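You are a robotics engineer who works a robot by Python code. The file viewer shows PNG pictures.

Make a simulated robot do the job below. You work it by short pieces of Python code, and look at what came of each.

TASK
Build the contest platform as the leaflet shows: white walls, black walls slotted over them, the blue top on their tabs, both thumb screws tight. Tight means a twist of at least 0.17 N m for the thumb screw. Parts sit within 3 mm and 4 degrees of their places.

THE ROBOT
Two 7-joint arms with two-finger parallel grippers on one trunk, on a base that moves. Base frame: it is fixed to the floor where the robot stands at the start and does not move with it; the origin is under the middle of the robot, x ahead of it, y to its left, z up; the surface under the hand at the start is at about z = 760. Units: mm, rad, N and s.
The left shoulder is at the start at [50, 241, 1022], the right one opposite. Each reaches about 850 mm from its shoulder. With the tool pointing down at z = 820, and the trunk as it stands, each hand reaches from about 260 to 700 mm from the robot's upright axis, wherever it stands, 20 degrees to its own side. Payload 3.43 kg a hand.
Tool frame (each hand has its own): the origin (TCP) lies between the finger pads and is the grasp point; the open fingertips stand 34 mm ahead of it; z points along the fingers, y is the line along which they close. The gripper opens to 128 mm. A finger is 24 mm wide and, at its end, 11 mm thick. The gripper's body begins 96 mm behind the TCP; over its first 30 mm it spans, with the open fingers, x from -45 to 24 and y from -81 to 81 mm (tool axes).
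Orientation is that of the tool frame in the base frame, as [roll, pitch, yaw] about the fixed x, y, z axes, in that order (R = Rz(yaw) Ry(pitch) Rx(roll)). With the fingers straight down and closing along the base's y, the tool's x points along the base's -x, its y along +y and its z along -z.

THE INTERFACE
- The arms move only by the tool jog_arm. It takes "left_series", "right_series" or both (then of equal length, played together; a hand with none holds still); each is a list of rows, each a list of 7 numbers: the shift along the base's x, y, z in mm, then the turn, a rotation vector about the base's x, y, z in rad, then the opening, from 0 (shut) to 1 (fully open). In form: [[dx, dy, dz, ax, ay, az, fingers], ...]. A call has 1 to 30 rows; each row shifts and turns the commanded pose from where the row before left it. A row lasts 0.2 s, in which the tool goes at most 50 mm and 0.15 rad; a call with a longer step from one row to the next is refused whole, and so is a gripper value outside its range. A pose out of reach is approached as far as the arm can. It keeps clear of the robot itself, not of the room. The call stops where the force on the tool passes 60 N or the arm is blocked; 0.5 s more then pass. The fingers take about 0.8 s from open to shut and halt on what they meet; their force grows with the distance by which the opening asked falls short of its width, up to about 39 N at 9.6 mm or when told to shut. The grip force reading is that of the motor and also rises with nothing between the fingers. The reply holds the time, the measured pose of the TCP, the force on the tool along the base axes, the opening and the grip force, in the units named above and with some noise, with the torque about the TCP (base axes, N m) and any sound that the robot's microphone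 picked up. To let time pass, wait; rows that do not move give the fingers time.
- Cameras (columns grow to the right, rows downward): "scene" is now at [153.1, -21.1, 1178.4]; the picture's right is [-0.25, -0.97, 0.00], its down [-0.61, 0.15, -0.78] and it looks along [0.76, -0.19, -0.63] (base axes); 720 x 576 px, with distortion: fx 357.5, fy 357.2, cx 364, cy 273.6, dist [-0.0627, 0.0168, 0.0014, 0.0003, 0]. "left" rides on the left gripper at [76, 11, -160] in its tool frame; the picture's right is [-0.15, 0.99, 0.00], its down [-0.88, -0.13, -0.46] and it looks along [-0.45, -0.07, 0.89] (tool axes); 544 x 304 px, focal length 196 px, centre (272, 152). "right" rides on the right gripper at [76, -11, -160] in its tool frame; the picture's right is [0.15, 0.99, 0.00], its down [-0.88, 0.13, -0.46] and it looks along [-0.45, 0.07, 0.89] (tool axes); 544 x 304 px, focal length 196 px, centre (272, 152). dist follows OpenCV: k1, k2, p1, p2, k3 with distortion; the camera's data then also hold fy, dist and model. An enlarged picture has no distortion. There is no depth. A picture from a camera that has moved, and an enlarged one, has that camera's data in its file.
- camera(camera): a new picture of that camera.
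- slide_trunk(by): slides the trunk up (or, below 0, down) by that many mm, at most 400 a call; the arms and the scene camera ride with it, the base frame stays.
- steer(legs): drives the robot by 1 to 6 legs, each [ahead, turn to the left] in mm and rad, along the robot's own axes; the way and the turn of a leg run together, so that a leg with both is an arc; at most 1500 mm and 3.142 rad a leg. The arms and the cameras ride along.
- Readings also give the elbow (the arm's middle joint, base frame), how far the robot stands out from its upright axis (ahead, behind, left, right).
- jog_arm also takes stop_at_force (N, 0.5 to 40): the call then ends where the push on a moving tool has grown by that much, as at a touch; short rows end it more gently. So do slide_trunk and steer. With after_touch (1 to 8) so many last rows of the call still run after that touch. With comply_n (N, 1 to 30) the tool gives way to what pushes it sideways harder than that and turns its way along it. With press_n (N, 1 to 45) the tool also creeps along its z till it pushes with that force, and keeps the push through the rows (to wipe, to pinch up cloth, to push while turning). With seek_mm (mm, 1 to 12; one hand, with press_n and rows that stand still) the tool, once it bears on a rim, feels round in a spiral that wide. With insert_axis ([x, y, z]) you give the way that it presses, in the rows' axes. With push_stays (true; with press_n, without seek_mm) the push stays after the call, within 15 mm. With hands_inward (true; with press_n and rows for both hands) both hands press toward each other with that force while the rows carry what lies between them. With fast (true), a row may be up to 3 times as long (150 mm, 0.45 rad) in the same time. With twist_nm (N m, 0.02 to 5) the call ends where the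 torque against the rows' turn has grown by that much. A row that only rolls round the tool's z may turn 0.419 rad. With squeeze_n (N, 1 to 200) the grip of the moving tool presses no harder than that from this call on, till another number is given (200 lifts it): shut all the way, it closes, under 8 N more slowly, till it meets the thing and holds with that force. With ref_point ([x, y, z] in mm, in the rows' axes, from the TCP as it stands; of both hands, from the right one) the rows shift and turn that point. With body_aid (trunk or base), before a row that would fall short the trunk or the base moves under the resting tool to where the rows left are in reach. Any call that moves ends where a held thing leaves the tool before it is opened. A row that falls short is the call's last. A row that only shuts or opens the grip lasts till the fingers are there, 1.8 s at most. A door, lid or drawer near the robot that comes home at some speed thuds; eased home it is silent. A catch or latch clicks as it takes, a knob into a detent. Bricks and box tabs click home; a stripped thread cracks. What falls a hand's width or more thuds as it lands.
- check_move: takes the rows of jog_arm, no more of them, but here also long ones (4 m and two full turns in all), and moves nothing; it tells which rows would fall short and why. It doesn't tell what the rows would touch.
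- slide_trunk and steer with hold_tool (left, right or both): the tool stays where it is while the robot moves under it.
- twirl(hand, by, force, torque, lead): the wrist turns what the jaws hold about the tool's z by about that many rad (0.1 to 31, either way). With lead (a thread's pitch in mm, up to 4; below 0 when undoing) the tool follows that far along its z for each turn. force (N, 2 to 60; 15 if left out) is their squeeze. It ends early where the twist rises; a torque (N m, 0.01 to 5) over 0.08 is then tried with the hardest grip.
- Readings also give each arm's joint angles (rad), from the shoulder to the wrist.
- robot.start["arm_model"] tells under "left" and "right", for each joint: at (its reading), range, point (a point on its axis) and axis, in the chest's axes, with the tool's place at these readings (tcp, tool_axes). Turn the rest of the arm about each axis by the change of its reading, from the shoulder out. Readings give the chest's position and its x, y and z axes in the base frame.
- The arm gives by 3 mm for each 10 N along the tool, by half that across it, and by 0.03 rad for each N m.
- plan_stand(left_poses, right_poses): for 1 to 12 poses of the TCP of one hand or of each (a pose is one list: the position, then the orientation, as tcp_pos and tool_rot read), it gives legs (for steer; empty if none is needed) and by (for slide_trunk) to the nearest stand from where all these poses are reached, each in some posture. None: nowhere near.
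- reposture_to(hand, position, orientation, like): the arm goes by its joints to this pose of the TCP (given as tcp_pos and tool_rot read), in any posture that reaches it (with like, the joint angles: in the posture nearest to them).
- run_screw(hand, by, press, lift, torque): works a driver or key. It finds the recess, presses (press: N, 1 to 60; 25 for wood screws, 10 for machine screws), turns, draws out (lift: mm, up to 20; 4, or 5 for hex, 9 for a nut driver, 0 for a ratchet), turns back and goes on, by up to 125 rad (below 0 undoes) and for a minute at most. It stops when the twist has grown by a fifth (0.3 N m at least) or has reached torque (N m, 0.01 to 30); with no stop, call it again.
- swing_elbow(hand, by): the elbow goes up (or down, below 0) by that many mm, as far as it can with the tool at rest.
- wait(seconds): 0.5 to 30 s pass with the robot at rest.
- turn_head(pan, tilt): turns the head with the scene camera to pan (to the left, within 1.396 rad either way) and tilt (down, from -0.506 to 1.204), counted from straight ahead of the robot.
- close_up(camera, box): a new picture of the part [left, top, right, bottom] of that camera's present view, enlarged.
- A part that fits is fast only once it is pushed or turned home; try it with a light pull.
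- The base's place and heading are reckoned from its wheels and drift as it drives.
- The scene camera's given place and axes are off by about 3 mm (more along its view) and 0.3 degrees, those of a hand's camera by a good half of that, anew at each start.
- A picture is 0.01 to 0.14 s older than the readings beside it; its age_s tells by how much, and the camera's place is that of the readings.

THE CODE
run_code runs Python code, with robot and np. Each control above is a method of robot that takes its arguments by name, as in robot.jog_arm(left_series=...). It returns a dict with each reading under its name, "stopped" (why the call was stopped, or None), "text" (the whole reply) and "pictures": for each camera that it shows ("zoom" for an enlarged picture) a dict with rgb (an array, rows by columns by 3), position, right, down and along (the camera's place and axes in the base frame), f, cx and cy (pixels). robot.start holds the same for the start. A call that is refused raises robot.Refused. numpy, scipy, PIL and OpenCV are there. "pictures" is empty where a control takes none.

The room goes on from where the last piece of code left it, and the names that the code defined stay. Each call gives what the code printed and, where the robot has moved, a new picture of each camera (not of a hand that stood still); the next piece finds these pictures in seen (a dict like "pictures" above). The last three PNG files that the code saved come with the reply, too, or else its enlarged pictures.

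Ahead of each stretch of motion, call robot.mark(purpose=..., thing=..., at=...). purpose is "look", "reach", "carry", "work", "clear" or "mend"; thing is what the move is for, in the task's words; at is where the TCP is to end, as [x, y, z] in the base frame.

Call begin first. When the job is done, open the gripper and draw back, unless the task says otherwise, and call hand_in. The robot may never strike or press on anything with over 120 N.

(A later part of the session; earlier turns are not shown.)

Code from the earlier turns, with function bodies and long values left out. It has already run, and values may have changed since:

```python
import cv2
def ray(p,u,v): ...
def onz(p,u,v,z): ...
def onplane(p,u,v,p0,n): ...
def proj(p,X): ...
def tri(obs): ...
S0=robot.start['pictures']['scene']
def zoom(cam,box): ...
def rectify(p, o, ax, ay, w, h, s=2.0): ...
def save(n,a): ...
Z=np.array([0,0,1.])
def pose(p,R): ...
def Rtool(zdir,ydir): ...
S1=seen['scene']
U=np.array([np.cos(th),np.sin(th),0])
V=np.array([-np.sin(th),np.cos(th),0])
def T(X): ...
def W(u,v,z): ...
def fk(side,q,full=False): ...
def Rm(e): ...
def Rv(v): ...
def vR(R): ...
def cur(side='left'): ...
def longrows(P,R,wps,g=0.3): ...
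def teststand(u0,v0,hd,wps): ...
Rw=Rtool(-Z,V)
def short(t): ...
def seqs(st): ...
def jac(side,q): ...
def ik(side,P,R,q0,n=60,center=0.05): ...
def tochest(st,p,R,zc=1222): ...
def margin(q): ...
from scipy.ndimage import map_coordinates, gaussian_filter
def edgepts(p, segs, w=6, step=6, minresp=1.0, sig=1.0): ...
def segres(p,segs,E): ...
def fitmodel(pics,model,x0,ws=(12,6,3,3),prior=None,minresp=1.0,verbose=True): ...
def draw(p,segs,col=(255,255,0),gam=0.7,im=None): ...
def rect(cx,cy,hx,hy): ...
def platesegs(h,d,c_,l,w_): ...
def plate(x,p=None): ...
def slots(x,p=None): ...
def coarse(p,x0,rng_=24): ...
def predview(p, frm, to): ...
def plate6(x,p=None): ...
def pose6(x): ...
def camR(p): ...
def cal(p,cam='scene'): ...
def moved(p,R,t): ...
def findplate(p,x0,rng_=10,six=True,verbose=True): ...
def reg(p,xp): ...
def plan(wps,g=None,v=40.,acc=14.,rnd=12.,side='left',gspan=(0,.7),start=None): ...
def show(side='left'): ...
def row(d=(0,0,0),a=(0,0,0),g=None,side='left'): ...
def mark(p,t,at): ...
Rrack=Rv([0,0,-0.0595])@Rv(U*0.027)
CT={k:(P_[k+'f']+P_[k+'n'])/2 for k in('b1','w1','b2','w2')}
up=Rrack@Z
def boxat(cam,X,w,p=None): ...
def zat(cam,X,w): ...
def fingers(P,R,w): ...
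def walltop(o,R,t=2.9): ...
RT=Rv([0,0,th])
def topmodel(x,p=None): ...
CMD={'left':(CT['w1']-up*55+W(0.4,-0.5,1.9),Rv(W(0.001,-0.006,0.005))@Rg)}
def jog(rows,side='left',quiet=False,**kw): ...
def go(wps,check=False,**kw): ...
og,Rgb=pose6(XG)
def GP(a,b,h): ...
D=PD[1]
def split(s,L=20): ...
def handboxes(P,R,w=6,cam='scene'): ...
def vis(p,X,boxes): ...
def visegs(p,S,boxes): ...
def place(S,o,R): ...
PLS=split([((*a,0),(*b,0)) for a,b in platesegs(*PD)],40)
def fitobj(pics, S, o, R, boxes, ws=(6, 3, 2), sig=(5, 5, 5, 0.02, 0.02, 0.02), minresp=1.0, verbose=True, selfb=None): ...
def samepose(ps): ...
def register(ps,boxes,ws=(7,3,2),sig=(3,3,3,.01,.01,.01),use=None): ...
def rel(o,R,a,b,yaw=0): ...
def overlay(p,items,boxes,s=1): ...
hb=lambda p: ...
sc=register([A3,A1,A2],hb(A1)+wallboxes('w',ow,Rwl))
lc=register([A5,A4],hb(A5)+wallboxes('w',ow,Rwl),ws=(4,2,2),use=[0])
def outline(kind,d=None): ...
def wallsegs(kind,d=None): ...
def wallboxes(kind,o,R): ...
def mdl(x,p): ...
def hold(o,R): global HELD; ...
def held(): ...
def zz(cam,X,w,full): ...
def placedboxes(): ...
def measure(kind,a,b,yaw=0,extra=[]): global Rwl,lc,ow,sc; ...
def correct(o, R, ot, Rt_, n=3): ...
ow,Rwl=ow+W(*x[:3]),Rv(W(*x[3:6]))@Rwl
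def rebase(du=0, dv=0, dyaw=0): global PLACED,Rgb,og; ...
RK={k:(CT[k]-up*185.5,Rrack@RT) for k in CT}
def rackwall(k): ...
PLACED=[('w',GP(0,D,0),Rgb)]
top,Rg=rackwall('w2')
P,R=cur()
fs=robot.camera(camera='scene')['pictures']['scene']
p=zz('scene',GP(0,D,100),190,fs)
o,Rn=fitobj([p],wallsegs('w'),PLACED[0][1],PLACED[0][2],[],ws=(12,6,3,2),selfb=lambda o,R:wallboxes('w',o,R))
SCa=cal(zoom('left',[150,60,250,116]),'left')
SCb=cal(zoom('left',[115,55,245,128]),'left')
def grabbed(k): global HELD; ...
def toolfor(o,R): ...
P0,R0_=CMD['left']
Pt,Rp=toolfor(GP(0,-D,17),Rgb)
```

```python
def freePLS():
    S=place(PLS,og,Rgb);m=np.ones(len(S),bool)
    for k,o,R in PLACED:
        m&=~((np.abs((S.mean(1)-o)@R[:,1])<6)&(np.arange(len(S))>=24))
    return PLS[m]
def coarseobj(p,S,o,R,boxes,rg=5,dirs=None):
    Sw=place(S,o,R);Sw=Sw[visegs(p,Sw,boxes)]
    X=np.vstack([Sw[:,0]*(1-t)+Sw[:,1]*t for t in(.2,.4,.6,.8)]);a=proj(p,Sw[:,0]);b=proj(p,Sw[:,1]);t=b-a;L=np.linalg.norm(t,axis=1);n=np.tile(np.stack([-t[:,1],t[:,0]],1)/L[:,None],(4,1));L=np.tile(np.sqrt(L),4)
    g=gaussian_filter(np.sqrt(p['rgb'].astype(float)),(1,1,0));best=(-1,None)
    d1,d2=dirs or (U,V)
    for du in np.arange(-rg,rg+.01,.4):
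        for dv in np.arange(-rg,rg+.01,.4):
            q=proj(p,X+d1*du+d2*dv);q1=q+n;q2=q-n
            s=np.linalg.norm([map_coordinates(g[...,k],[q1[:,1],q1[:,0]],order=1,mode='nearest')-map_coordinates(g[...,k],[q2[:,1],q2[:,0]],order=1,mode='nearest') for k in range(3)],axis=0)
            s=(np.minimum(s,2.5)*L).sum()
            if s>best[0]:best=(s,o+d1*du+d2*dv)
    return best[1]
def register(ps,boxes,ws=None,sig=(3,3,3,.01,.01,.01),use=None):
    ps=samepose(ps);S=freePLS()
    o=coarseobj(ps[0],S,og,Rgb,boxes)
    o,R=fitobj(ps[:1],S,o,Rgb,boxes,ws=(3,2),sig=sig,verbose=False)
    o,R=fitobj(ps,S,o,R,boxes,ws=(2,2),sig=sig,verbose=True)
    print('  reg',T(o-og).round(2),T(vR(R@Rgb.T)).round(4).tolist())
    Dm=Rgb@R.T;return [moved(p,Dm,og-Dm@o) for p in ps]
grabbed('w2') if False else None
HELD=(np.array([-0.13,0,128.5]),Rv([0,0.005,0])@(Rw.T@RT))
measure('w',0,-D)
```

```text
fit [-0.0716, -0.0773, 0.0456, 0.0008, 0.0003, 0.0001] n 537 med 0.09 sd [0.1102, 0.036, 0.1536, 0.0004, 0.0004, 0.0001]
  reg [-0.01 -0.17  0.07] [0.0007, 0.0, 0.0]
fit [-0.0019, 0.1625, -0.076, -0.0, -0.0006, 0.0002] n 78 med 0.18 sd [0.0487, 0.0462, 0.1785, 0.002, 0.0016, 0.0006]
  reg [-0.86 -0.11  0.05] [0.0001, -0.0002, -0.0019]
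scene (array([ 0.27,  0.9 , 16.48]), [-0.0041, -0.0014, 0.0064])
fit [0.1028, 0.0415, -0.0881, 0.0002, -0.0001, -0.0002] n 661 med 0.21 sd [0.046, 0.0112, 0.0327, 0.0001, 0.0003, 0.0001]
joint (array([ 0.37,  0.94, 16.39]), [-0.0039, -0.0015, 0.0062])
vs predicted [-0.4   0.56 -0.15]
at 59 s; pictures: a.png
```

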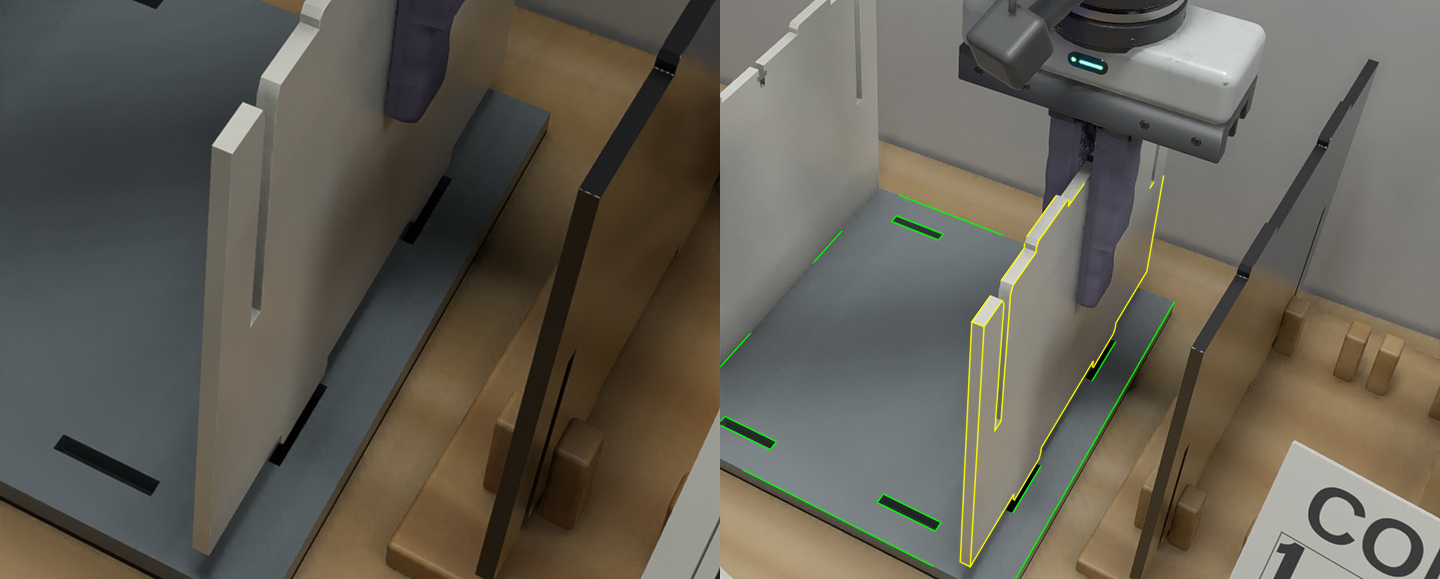

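```python
jog(correct(ow,Rwl,GP(0,-D,9.5),Rv(W(-0.002,0,0))@Rgb))
measure('w',0,-D)
```

```text
t 59.6 T [826.1  62.3 910.8] rot [-0.0016, -0.005, -0.0116] F [ 0.7  0.3 -3.5] M [0.01 0.02 0.01] w 6.0 39.0 q [1.618, 0.974, -1.89, 1.48, 1.621, -1.29, 0.845] elb [ 619.  265. 1226.] chest [170.9, -179.4, 1225.4] ["left joints allow a turn about the tool's z of: [3.84, -2.094]"]
   meas-cmd [ 1.5  1.5 -4.1] [-0.0036, -0.0021, 0.0097]
fit [-0.0352, -0.0238, -0.0116, 0.0011, 0.0002, 0.0003] n 515 med 0.1 sd [0.106, 0.0358, 0.1478, 0.0004, 0.0003, 0.0001]
  reg [ 0.18 -0.22 -0.  ] [0.0012, 0.0002, -0.0001]
fit [0.0173, 0.0386, 0.0633, 0.0001, 0.0009, -0.0001] n 52 med 0.12 sd [0.0476, 0.13, 0.2328, 0.0019, 0.0021, 0.0006]
  reg [-0.23 -0.06 -0.59] [-0.0, 0.0028, -0.0011]
scene (array([ 0.49,  0.55, 10.03]), [-0.0042, -0.0007, 0.0066])
fit [0.4294, 0.1613, -0.5758, -0.0001, 0.0001, -0.0003] n 674 med 0.25 sd [0.0535, 0.013, 0.0385, 0.0001, 0.0003, 0.0001]
joint (array([0.92, 0.72, 9.46]), [-0.0043, -0.0006, 0.0063])
vs predicted [-0.06  0.05 -0.24]
at 60 s; pictures: scene, left, a.png
```

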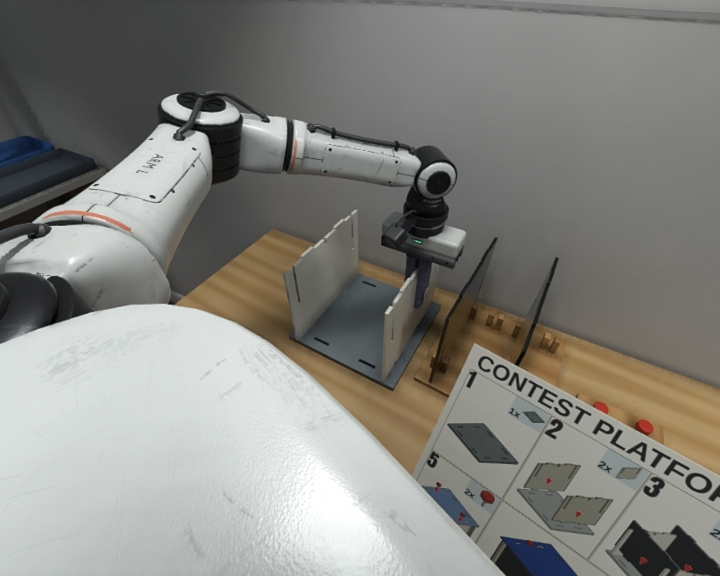

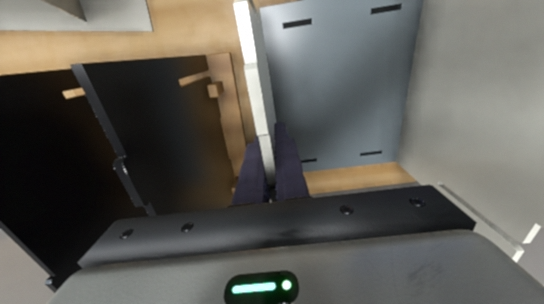

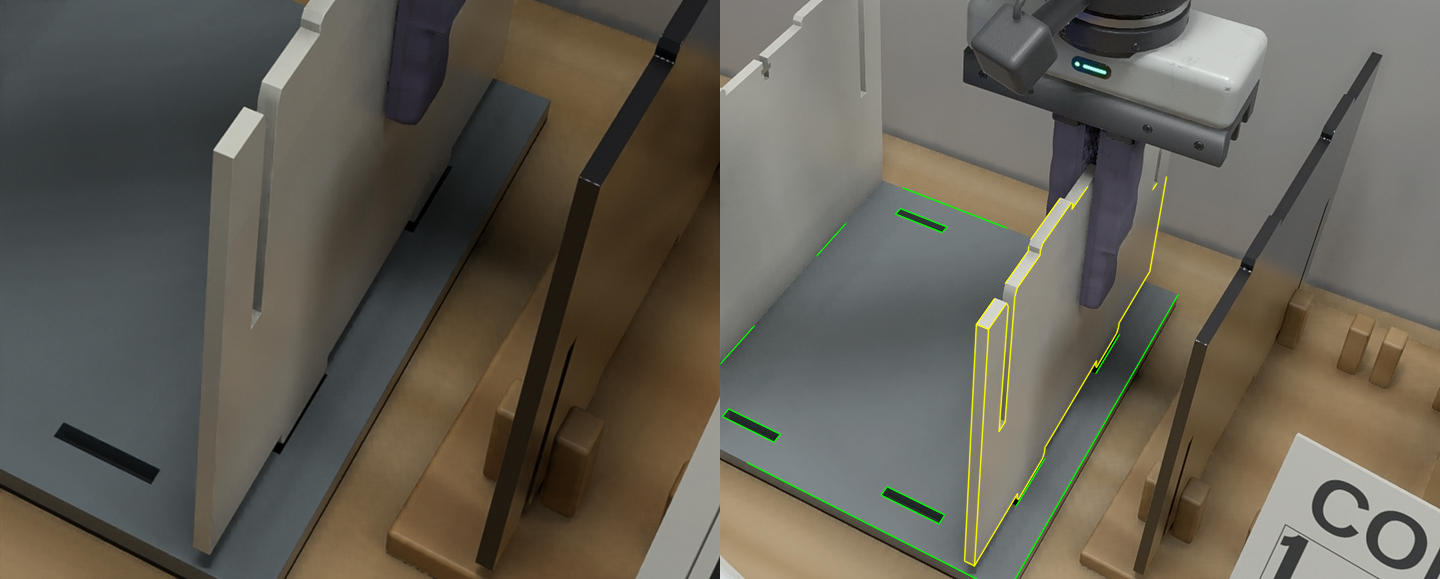

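```python
mark('work','white wall',cur()[0]-Z*10)
jog([row(W(-0.3,-0.4,-0.3),W(0,0,-0.003))]*2+[row(W(0,0,-1.5))]*8,stop_at_force=6)
print(rel(*held(),0,-D))
```

```text
t 62.4 T [825.7  61.8 900.7] rot [-0.0036, -0.005, -0.0186] F [-0.7  0.2 -1.8] M [ 0.07 -0.04  0.02] w 6.0 38.7 q [1.597, 0.967, -1.888, 1.475, 1.613, -1.272, 0.841] elb [ 623.  263. 1225.] chest [170.7, -179.4, 1225.4] ["left joints allow a turn about the tool's z of: [3.84, -2.094]", "stopped in row 10 (left hand): the force on the tool changed by as much as was asked; the commanded pose now lies on the row's line, as far along as the tool got"]
   meas-cmd [0. 0. 0.] [0.0, 0.0, 0.0]
(array([ 0.48, -0.05, -0.64]), [-0.0063, -0.0006, -0.0007])
at 62 s; pictures: scene, left
```

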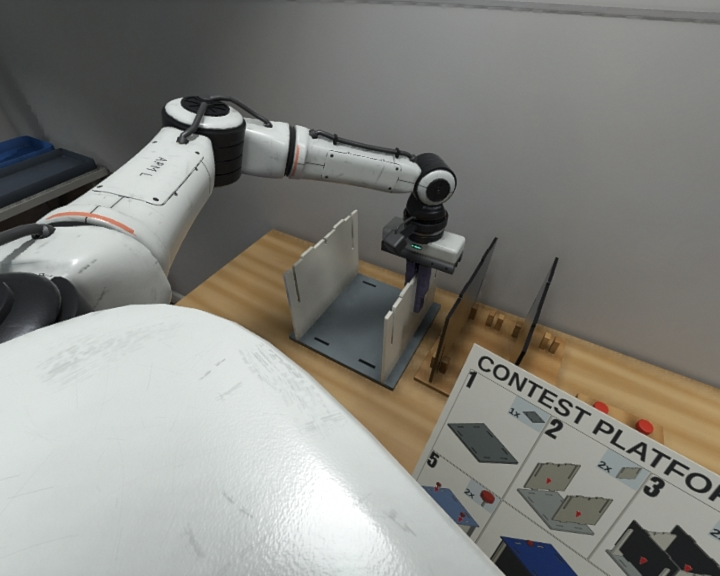

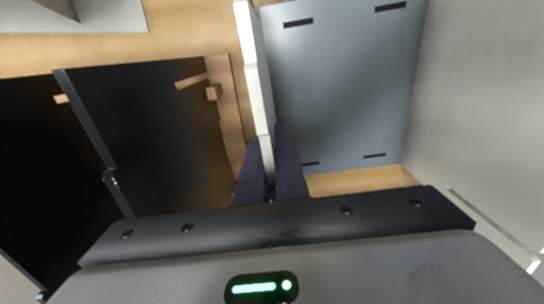

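```python
PLACED.append(('w',GP(0,-D,0),Rgb))
RK['b1']=(RK['b1'][0]+W(2.7,0.8,0),RK['b1'][1]);RK['b2']=(RK['b2'][0]+W(2.7,0.8,0),RK['b2'][1])
top,Rg=rackwall('b1')
P,R=cur()
mark('clear','white wall',P+Z*110)
jog([row(g=0.22)]*3)
mark('reach','black wall',top-up*70)
go([(P+Z*118,R),(top+up*58,Rg),(top+up*25,Rg)],check=True,rnd=6,v=28)
rackwall('b1')
def standing():
    P,R=cur();fs=robot.camera(camera='scene')['pictures']['scene']
    ps=[zz('scene',GP(0,0,0),170,fs)]+[zz('scene',o+Z*110,170,fs) for k,o,Rn in PLACED]
    ps=register(ps,handboxes(P,R,30)+placedboxes());out=[]
    for i,(k,o,Rn) in enumerate(PLACED):
        ob=[b for j,(k2,o2,R2) in enumerate(PLACED) if j!=i for b in wallboxes(k2,o2,R2)]
        sg=(.3,.15,.05,.03,.0005,.002) if k=='w' else (.15,.3,2,.01,.03,.002)
        o2,R2=fitobj([ps[i+1]],wallsegs(k),o,Rn,handboxes(P,R,30)+ob,ws=(8,4,2),sig=sg,selfb=lambda o,R:wallboxes(k,o,R),verbose=False)
        print(k,'bottom',(Rgb.T@(o2-og)).round(2),'top',(Rgb.T@(o2+R2[:,2]*185.5-og)).round(2),T(vR(R2@Rn.T)).round(4).tolist());out.append((k,o2,R2))
    save('a.png',np.hstack([overlay(p,[(place(wallsegs(k),o,Rn),(255,255,0))],[b for k,o,Rn in out for b in wallboxes(k,o,Rn)]) for p,(k,o,Rn) in list(zip(ps[1:],out))[-2:]]))
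    return out
ST=standing()
```

```text
fit [-0.93, -0.3701, -0.0028, -0.0, 0.0, 0.0021] n 110 med 0.08 sd [0.0749, 0.0121, 0.0249, 0.0, 0.0, 0.0001]
b1 [864.58 -28.33 965.96] [0.027, -0.0008, -0.0574]
t 63.5 T [825.7  61.7 900.7] rot [-0.0036, -0.005, -0.0186] F [0.8 0.3 1. ] M [ 0.02  0.01 -0.01] w 27.9 0.0 q [1.595, 0.967, -1.888, 1.475, 1.613, -1.272, 0.84] elb [ 618.  268. 1223.] chest [170.6, -179.4, 1225.4] ["left joints allow a turn about the tool's z of: [3.84, -2.094]"]
   meas-cmd [ 0.  -0.1  0. ] [0.0, 0.0, 0.0]
t 66.1 T [864.6 -28.9 989. ] rot [0.0317, 0.002, -0.0636] F [-0.4 -0.1  1. ] M [ 0.   -0.03 -0.02] w 27.9 0.0 q [1.709, 0.656, -1.813, 1.189, 1.712, -1.491, 0.808] elb [ 656.  176. 1252.] chest [170.7, -179.2, 1225.3] ["left joints allow a turn about the tool's z of: [3.665, -2.094]"]
   meas-cmd [ 0.   0.2 -1.9] [0.0048, 0.0027, -0.0062]
fit [1.1045, -0.1277, -0.001, -0.0, 0.0, 0.0002] n 97 med 0.11 sd [0.0813, 0.0141, 0.025, 0.0, 0.0, 0.0002]
b1 [865.69 -28.46 965.96] [0.027, -0.0008, -0.0572]
fit [-0.0105, -0.008, -0.024, -0.0002, 0.0003, 0.0] n 378 med 0.07 sd [0.1209, 0.043, 0.1691, 0.0004, 0.0004, 0.0002]
  reg [ 0.02 -0.22  0.25] [-0.0004, 0.0002, -0.0004]
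w bottom [ -0.3  102.14  -0.01] top [ -0.34 101.73 185.49] [0.0022, -0.0002, 0.0033]
w bottom [  -0.45 -102.06   -0.01] top [  -0.5  -102.36  185.49] [0.0016, -0.0003, -0.0007]
at 66 s; pictures: scene, left, a.png
```

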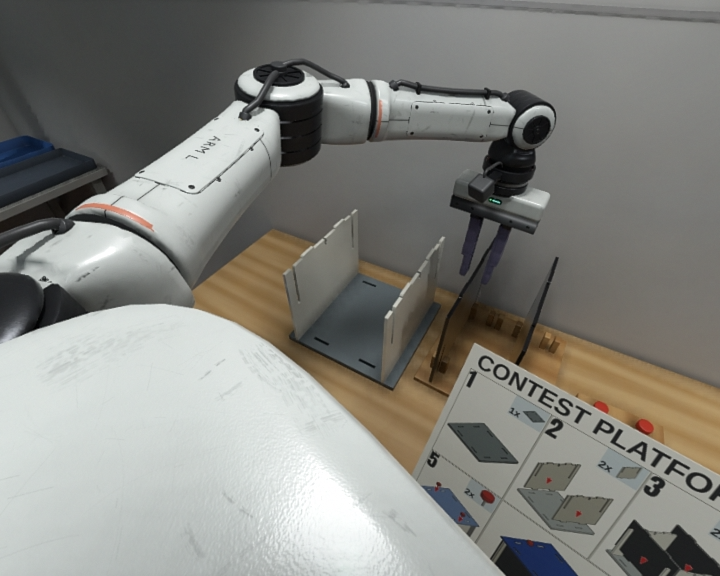

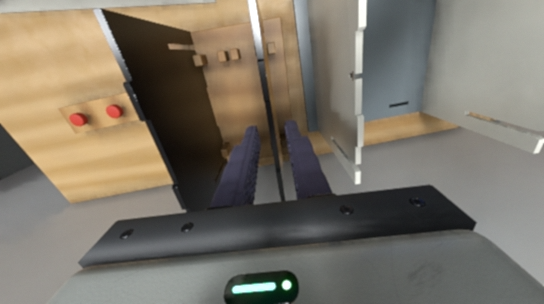

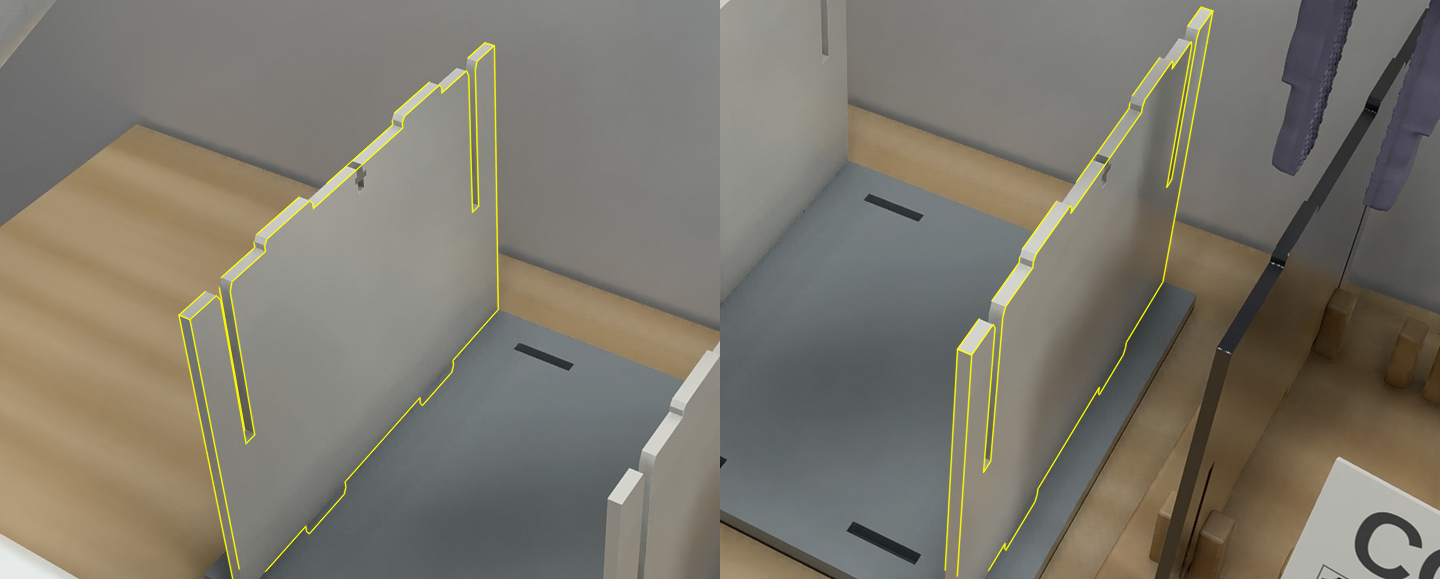

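```python
fs=robot.camera(camera='scene')['pictures']['scene'];fl=robot.camera(camera='left')['pictures']['left']
p=zz('scene',W(1020,100,760),330,fs)
im=rectify(p,W(1100,620,760),-V,-U,1000,200,1.2)
p2=zz('left',W(1020,50,760),400,fl);im2=rectify(p2,W(1100,620,760),-V,-U,1000,200,1.2)
for i in (im,im2):
    for u in (1000,1020,1040): 
        for c0 in range(0,1200,100): cv2.line(i,(c0,int((1100-u)*1.2)),(c0+15,int((1100-u)*1.2)),(255,255,0),1)
save('a.png',np.vstack([im,im2]))
P,R=cur();p=zz('scene',P+Z*120,130,fs)
bs=[(P+R@[*a,z],P+R@[*b,z]) for z in(-96,-150) for a,b in rect(-10.5,0,34.5,81)]
save('b.png',draw(p,bs))
# rail on the room wall, seen from the start
print([T(onplane(cal(S1),u,v,W(1025,0,0),U)).round() for u,v in ((20,14),(700,27))], T(onz(cal(S1),120,363,0)),T(onz(cal(S0),20,323,0)))
```

```text
[array([1025.,  955., 1358.]), array([1025., -497., 1338.])] [1011.193 1331.232    0.   ] [1024.778 1775.01     0.   ]
at 66 s; pictures: a.png, b.png
```

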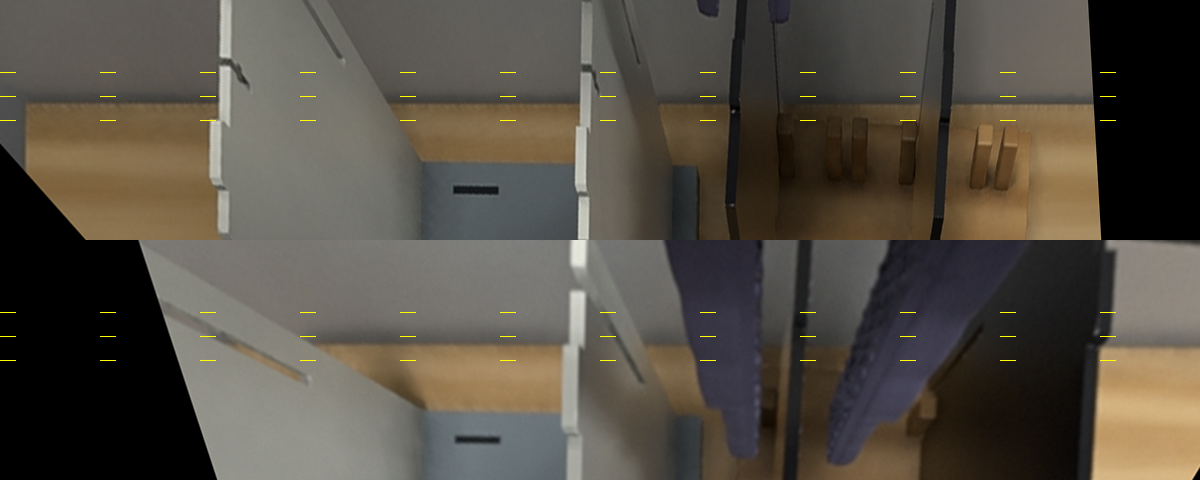

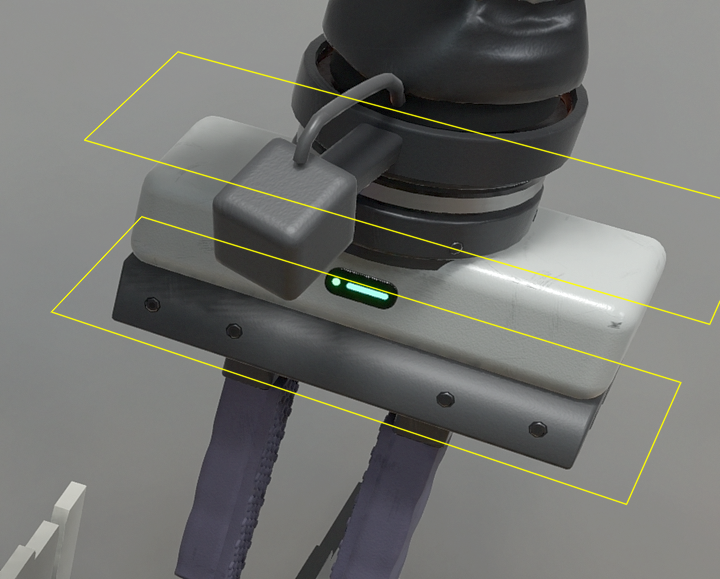

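```python
top=RK['b1'][0]+RK['b1'][1][:,2]*185.5
go([(top-up*70+W(0,0.3,2),Rv(W(-0.002,0,0.003))@Rg)],v=25)
jog([row(g=0.0)]*2)
grabbed('b1')
P0,R0_=CMD['left']
RB=Rgb@Rv(Z*-np.pi/2)
Pt,Rp=toolfor(GP(D,0,196),RB)
print(T(Pt))
Rup=Rv(Z*-0.1)@Rw
wps=[(P0+up*70,R0_),(P0+up*218,Rup),(W(880,60,1118),Rv(Z*-0.9)@Rw),(Pt+Z*22,Rp),(Pt+Z*3,Rp)]
print(robot.check_move(left_series=plan(wps,start=CMD['left'],v=35,acc=8,rnd=6))['text'])
```

```text
t 67.8 T [866.4 -27.1 900.2] rot [0.0317, 0.003, -0.0627] F [-0.2 -0.3 -0.7] M [-0.01  0.02  0.01] w 27.9 0.1 q [1.55, 0.63, -1.85, 1.129, 1.662, -1.326, 0.789] elb [ 658.  166. 1215.] chest [170.8, -179.2, 1225.8] ["left joints allow a turn about the tool's z of: [3.665, -2.269]"]
   meas-cmd [ 0.6 -0.8  2.2] [0.0068, 0.0037, -0.0082]
t 68.7 T [866.4 -26.9 900.2] rot [0.0337, 0.002, -0.0616] F [ 0.3  0.4 -0.2] M [0.03 0.   0.03] w 5.9 39.2 q [1.55, 0.63, -1.85, 1.129, 1.662, -1.326, 0.791] elb [ 658.  166. 1215.] chest [170.8, -179.2, 1225.8] ["left joints allow a turn about the tool's z of: [3.665, -2.269]"]
   meas-cmd [ 0.6 -0.7  2.2] [0.0088, 0.0026, -0.0072]
[ 929.276  161.793 1088.121]
every row is in reach
at 69 s; pictures: scene, left
```

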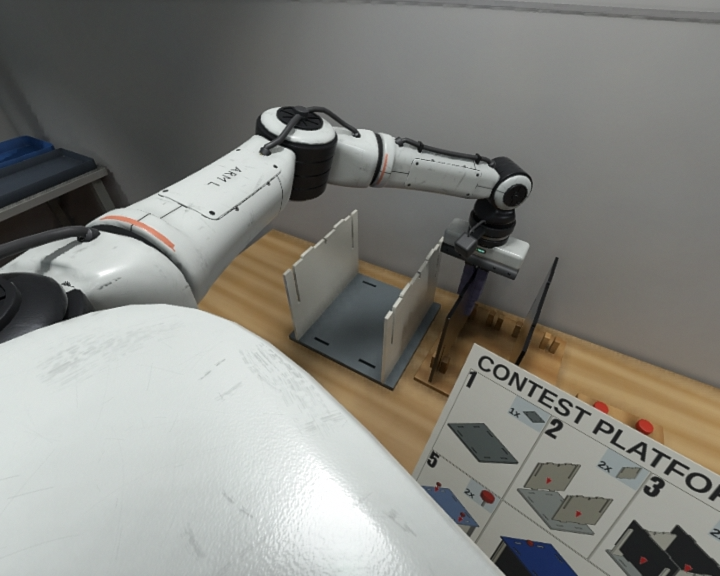

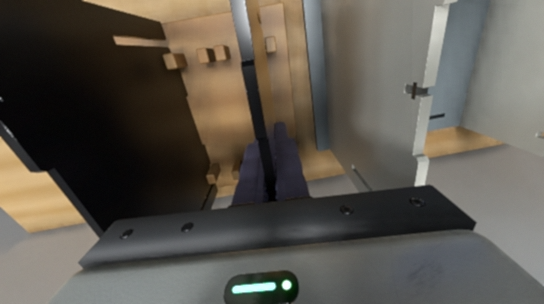

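```python
mark('carry','black wall',Pt-Z*196)
go(wps,v=35,acc=8,rnd=6)
jog([row()]*2,quiet=True)
PLACED=ST
def measure(kind,a,b,yaw=0,extra=[]):
    global sc,lc,ow,Rwl
    ow,Rwl=held();P,R=cur()
    fs=robot.camera(camera='scene')['pictures']['scene'];fl=robot.camera(camera='left')['pictures']['left']
    hb=lambda p:handboxes(P,R,6,p['cam'])+placedboxes()+extra
    s_=[zz('scene',GP(0,0,0),170,fs),zz('scene',ow,130,fs),zz('scene',ow+Z*80,170,fs)]
    l_=[zz('left',GP(0,0,0),280,fl),zz('left',ow+R[:,0]*75,130,fl)]
    sc=register(s_,hb(s_[0])+wallboxes(kind,ow,Rwl));lc=register(l_,hb(l_[0])+wallboxes(kind,ow,Rwl))
    sb=lambda o,R:wallboxes(kind,o,R)
    ow=coarseobj(sc[2],wallsegs(kind),ow,Rwl,hb(sc[2])+sb(ow,Rwl),3,(sc[2]['right'],sc[2]['down']))
    ow,Rwl=fitobj(sc[1:],wallsegs(kind),ow,Rwl,hb,ws=(4,3,2),selfb=sb,verbose=False);print('scene',rel(ow,Rwl,a,b,yaw))
    ow,Rwl=fitobj(sc[1:]+lc,wallsegs(kind),ow,Rwl,hb,ws=(4,3,2),selfb=sb);print('joint',rel(ow,Rwl,a,b,yaw))
    print('vs predicted',T(ow-held()[0]).round(2))
    hold(ow,Rwl)
    it=[(place(PLS,og,Rgb),(0,255,0)),(place(wallsegs(kind),ow,Rwl),(255,255,0))]+[(place(wallsegs(k),o,Rn),(255,0,0)) for k,o,Rn in PLACED]
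    save('a.png',np.hstack([sc[1]['rgb'],overlay(sc[2],it,hb(sc[0])+sb(ow,Rwl))]))
    save('b.png',np.hstack([overlay(p,it,hb(lc[0])+sb(ow,Rwl),1.3) for p in lc]))
measure('b',D,0,-np.pi/2)
```

```text
t 74.4 T [ 929.9  160.5 1093.2] rot [0.0091, 0.0003, -1.5856] F [ 0.7  0.6 -3.2] M [ 0.01 -0.04  0.02] w 5.9 38.9 q [1.819, 0.794, -1.702, 0.712, 1.639, -1.731, -1.314] elb [ 636.  218. 1280.] chest [171.3, -178.0, 1224.8] ["left joints allow a turn about the tool's z of: [1.571, -4.189]"]
   meas-cmd [ 0.6 -1.3  2.1] [0.0029, -0.0063, 0.0003]
fit [-0.0105, -0.0037, 0.015, -0.0, 0.0, 0.0] n 190 med 0.05 sd [0.1456, 0.0545, 0.2057, 0.0006, 0.0005, 0.0002]
  reg [ 0.09 -0.13  0.18] [0.0, -0.0001, -0.0004]
fit [0.4608, -0.0721, 1.0872, 0.0009, -0.0012, -0.001] n 88 med 0.13 sd [0.0473, 0.2751, 0.2732, 0.002, 0.0021, 0.0008]
  reg [-1.11 -1.09  1.34] [0.0008, -0.0007, -0.0039]
scene (array([  2.44,   1.37, 200.8 ]), [0.006, -0.0064, 0.006])
fit [0.3326, 0.193, -0.2596, 0.0002, 0.0018, 0.0009] n 939 med 0.2 sd [0.0279, 0.0135, 0.0159, 0.0001, 0.0001, 0.0002]
joint (array([  2.77,   1.57, 200.55]), [0.0062, -0.0046, 0.007])
vs predicted [ 1.36  2.32 -0.74]
at 75 s; pictures: scene, left, a.png, b.png
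```

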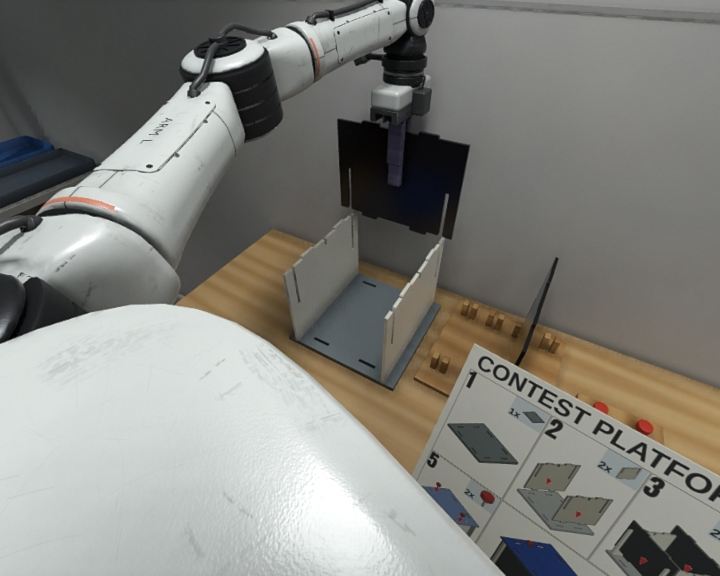

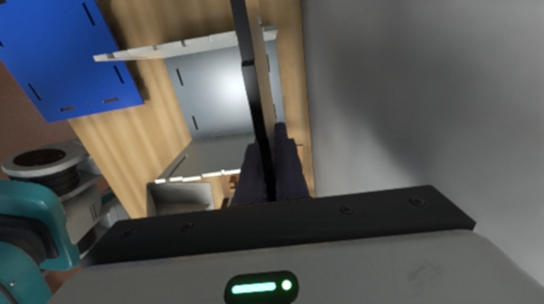

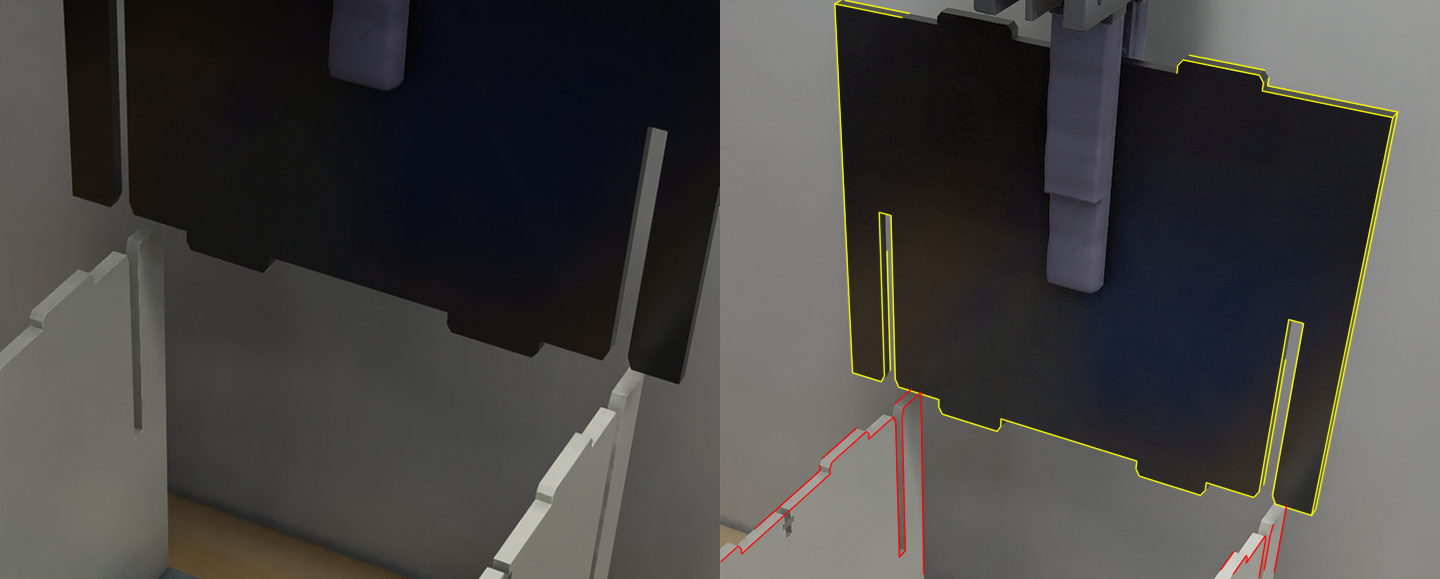

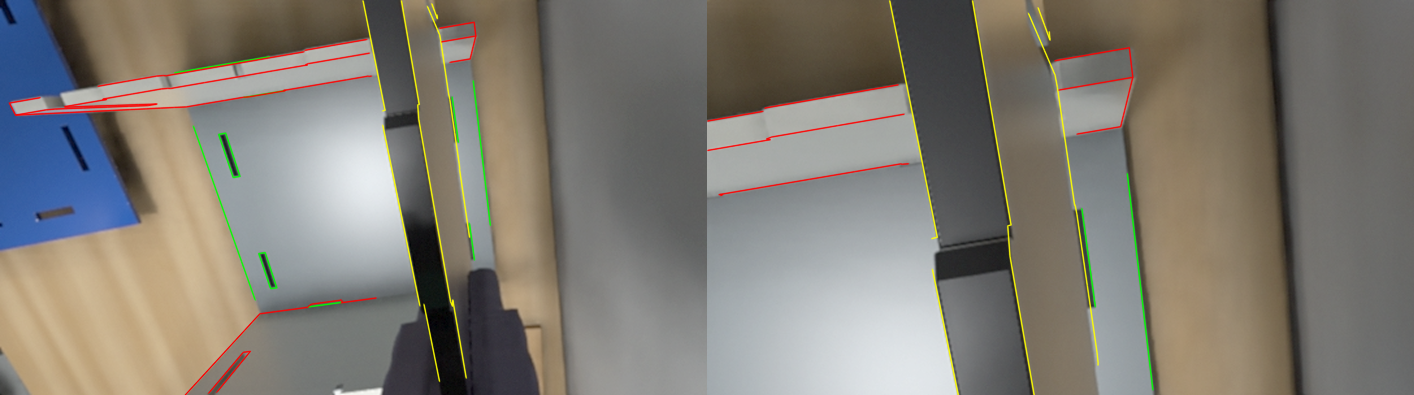

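```python
jog(correct(ow,Rwl,GP(D-0.4,-0.3,188),RB))
measure('b',D,0,-np.pi/2)
```

```text
t 75.8 T [ 927.8  159.6 1080. ] rot [-0.002, -0.006, -1.5946] F [ 0.3 -0.2 -2.5] M [0.01 0.   0.02] w 5.9 39.0 q [1.796, 0.822, -1.691, 0.761, 1.648, -1.71, -1.302] elb [ 638.  228. 1272.] chest [171.4, -178.0, 1224.8] ["left joints allow a turn about the tool's z of: [1.571, -4.189]"]
   meas-cmd [ 1.2 -1.1  1.4] [-0.002, -0.0078, -0.0017]
fit [-0.0368, -0.0091, 0.0195, -0.0002, 0.0004, 0.0001] n 203 med 0.07 sd [0.1467, 0.0545, 0.2073, 0.0006, 0.0005, 0.0002]
  reg [ 0.02 -0.08  0.16] [-0.0007, 0.0002, -0.0005]
fit [0.5703, 0.4458, 1.453, -0.0004, -0.0031, 0.0008] n 135 med 0.24 sd [0.0511, 0.0627, 0.349, 0.0026, 0.0029, 0.0009]
  reg [-1.02  2.42  1.78] [0.0002, -0.0042, -0.0]
scene (array([ -0.59,  -1.51, 188.89]), [-0.0065, -0.0045, -0.0026])
fit [-0.0019, -0.0158, 0.0181, -0.0, -0.0005, -0.0001] n 805 med 0.17 sd [0.02, 0.0116, 0.0137, 0.0001, 0.0001, 0.0001]
joint (array([ -0.59,  -1.52, 188.91]), [-0.0066, -0.005, -0.0028])
vs predicted [-0.9  -0.64  1.8 ]
at 76 s; pictures: scene, left, a.png, b.png
```

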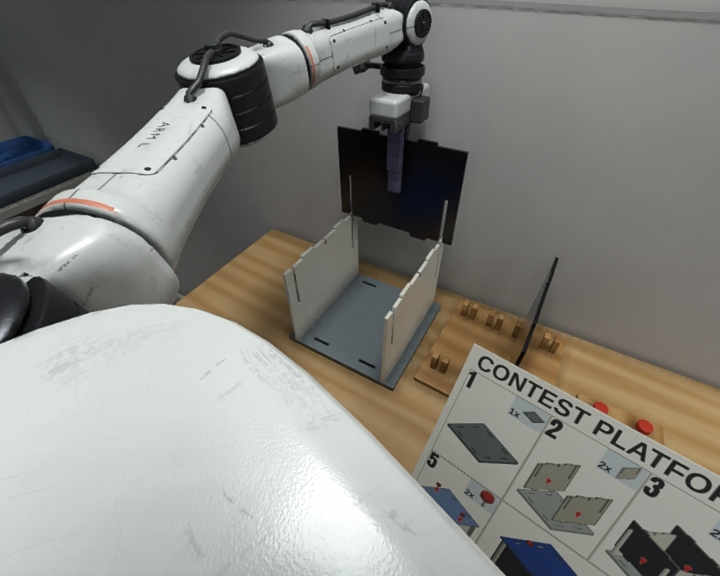

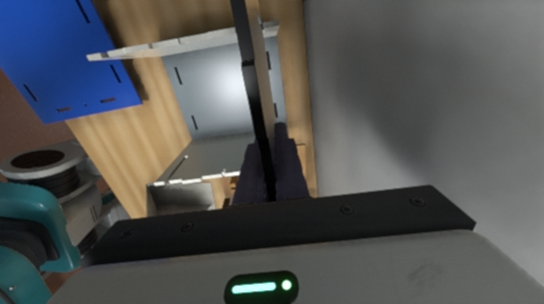

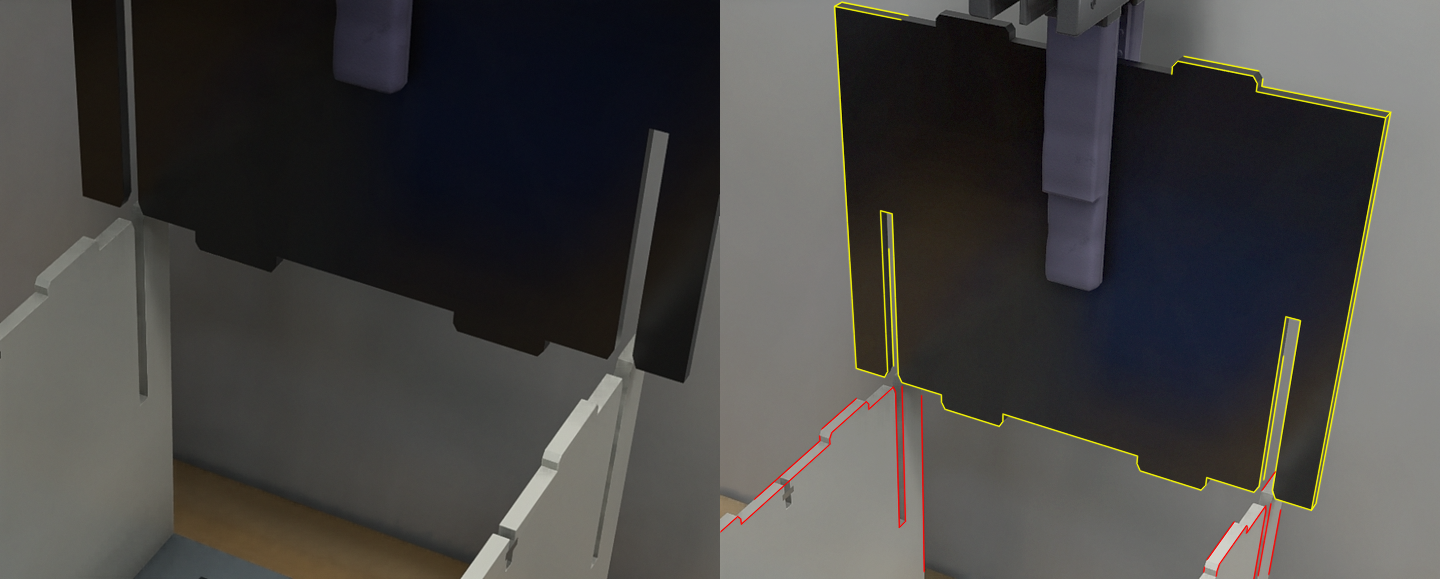

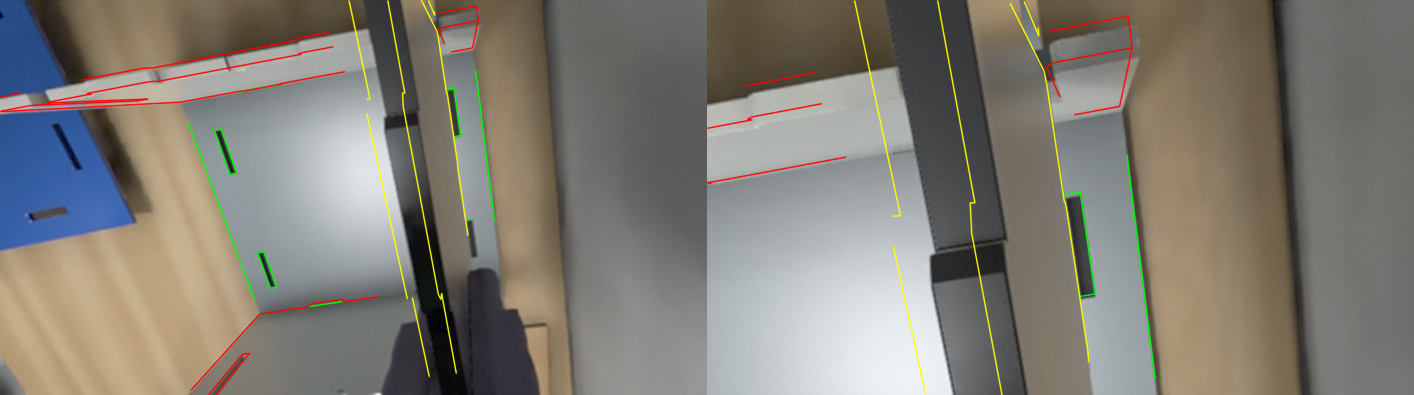

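```python
mark('work','black wall',cur()[0]-Z*189)
jog([row(W(0.2,0.25,-2),W(0.0015,0.0015,0.001))]*2+[row(W(0,0,-3))]*3+[row(W(0,0,-20))]*8,stop_at_force=7)
print(rel(*held(),D,0,-np.pi/2))
```

```text
t 81.1 T [926.5 160.1 984.6] rot [0.0028, -0.0013, -1.5946] F [-0.1  0.2 -1.8] M [ 0.16 -0.    0.01] w 5.9 38.8 q [1.625, 0.866, -1.709, 0.841, 1.66, -1.522, -1.265] elb [ 635.  236. 1232.] chest [171.1, -177.9, 1224.4] ["left joints allow a turn about the tool's z of: [1.745, -4.189]", "stopped in row 10 (left hand): the force on the tool changed by as much as was asked; the commanded pose now lies on the row's line, as far along as the tool got"]
   meas-cmd [0. 0. 0.] [0.0, 0.0, 0.0]
(array([-1.79, -0.37, 93.52]), [-0.0006, -0.005, -0.0028])
at 81 s; pictures: scene, left
```

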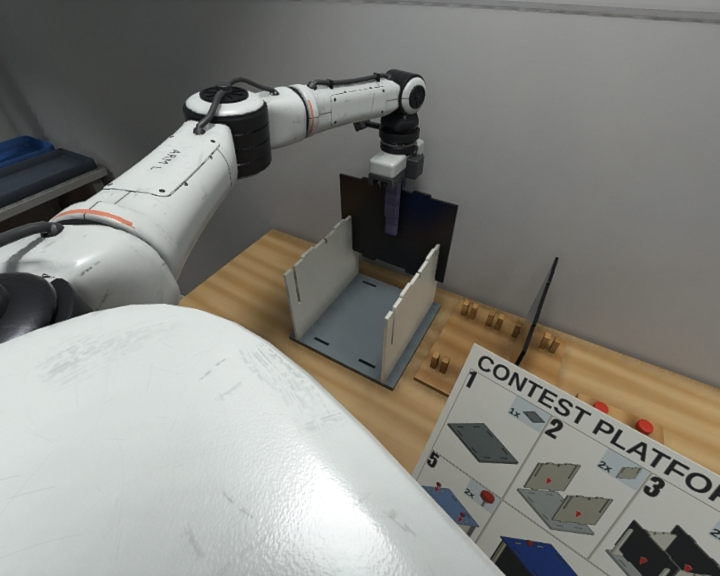

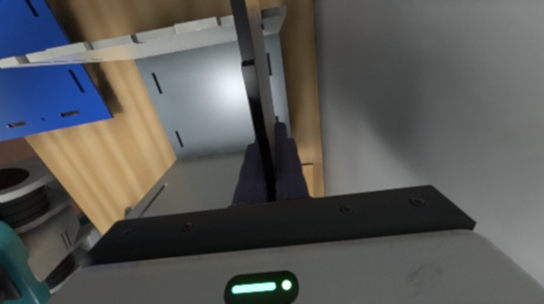

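```python
def allwalls(kind='b',a=D,show_=True):
    global PLACED,ow,Rwl,ps
    ow,Rwl=held();P,R=cur();fs=robot.camera(camera='scene')['pictures']['scene']
    ps=[zz('scene',GP(0,0,0),170,fs),zz('scene',ow+Z*80,170,fs)]+[zz('scene',o+Z*110,170,fs) for k,o,Rn in PLACED[:2]]
    hb=handboxes(P,R,6);ps=register(ps,hb+placedboxes()+wallboxes(kind,ow,Rwl))
    for i,(k,o,Rn) in enumerate(PLACED[:2]):
        ob=hb+wallboxes(kind,ow,Rwl)+[b for j,(k2,o2,R2) in enumerate(PLACED) if j!=i for b in wallboxes(k2,o2,R2)]
        o=GP(0,D*(1-2*i),0);best=(-1,None)
        for ang in np.arange(-.09,.091,.003):
            Rn=Rgb@Rv([ang,0,0]);S=place(wallsegs(k),o,Rn);S=S[visegs(ps[i+2],S,ob+wallboxes(k,o,Rn))];E=edgepts(ps[i+2],S,1,step=12)
            sc_=np.sqrt(E[:,3]).sum()
            if sc_>best[0]:best=(sc_,Rn)
        o2,R2=fitobj([ps[i+2]],wallsegs(k),o,best[1],ob,ws=(3,2,2),sig=(.3,.15,.05,.03,.001,.002),selfb=lambda o,R:wallboxes(k,o,R),verbose=False)
        print(k,'bottom',(Rgb.T@(o2-og)).round(2),'top',(Rgb.T@(o2+R2[:,2]*185.5-og)).round(2),T(vR(R2@Rgb.T)).round(4).tolist());PLACED[i]=(k,o2,R2)
    sb=lambda o,R:wallboxes(kind,o,R);ob=hb+placedboxes()
    ow=coarseobj(ps[1],wallsegs(kind),ow,Rwl,ob+sb(ow,Rwl),3,(ps[1]['right'],ps[1]['down']))
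    ow,Rwl=fitobj(ps[1:],wallsegs(kind),ow,Rwl,ob,ws=(4,3,2),selfb=sb);print('held',rel(ow,Rwl,a,0,-np.pi/2),'vs predicted',T(ow-held()[0]).round(2));hold(ow,Rwl)
    it=[(place(wallsegs(kind),ow,Rwl),(255,255,0))]+[(place(wallsegs(k),o,Rn),(255,0,0)) for k,o,Rn in PLACED]
    save('a.png',np.hstack([overlay(p,it,ob+sb(ow,Rwl)) for p in ps[2:]]))
    save('b.png',np.hstack([(255*(zz('scene',GP(a,s*D,min(130,rel(ow,Rwl,a,0)[0][2]+40)),100,fs)['rgb']/255.)**.6).astype(np.uint8) for s in(1,-1)]))
allwalls()
```

```text
fit [-0.0282, -0.0044, -0.0234, -0.0, 0.0004, 0.0001] n 390 med 0.07 sd [0.1185, 0.0439, 0.1664, 0.0005, 0.0004, 0.0002]
  reg [ 0.06 -0.11  0.22] [-0.0004, 0.0001, -0.0003]
w bottom [ -0.16 102.15   0.  ] top [ -0.3  100.38 185.49] [0.0095, -0.0009, 0.0012]
w bottom [  -0.32 -102.1    -0.01] top [  -0.48 -102.72  185.49] [0.0033, -0.0009, -0.0011]
fit [0.8722, 0.4406, -0.4764, 0.0024, 0.0017, -0.0014] n 356 med 0.12 sd [0.079, 0.0451, 0.0681, 0.0002, 0.0002, 0.0003]
held (array([-2.06, -0.34, 91.7 ]), [0.0018, -0.0032, -0.0041]) vs predicted [-0.27  0.03 -1.82]
at 81 s; pictures: a.png, b.png
```

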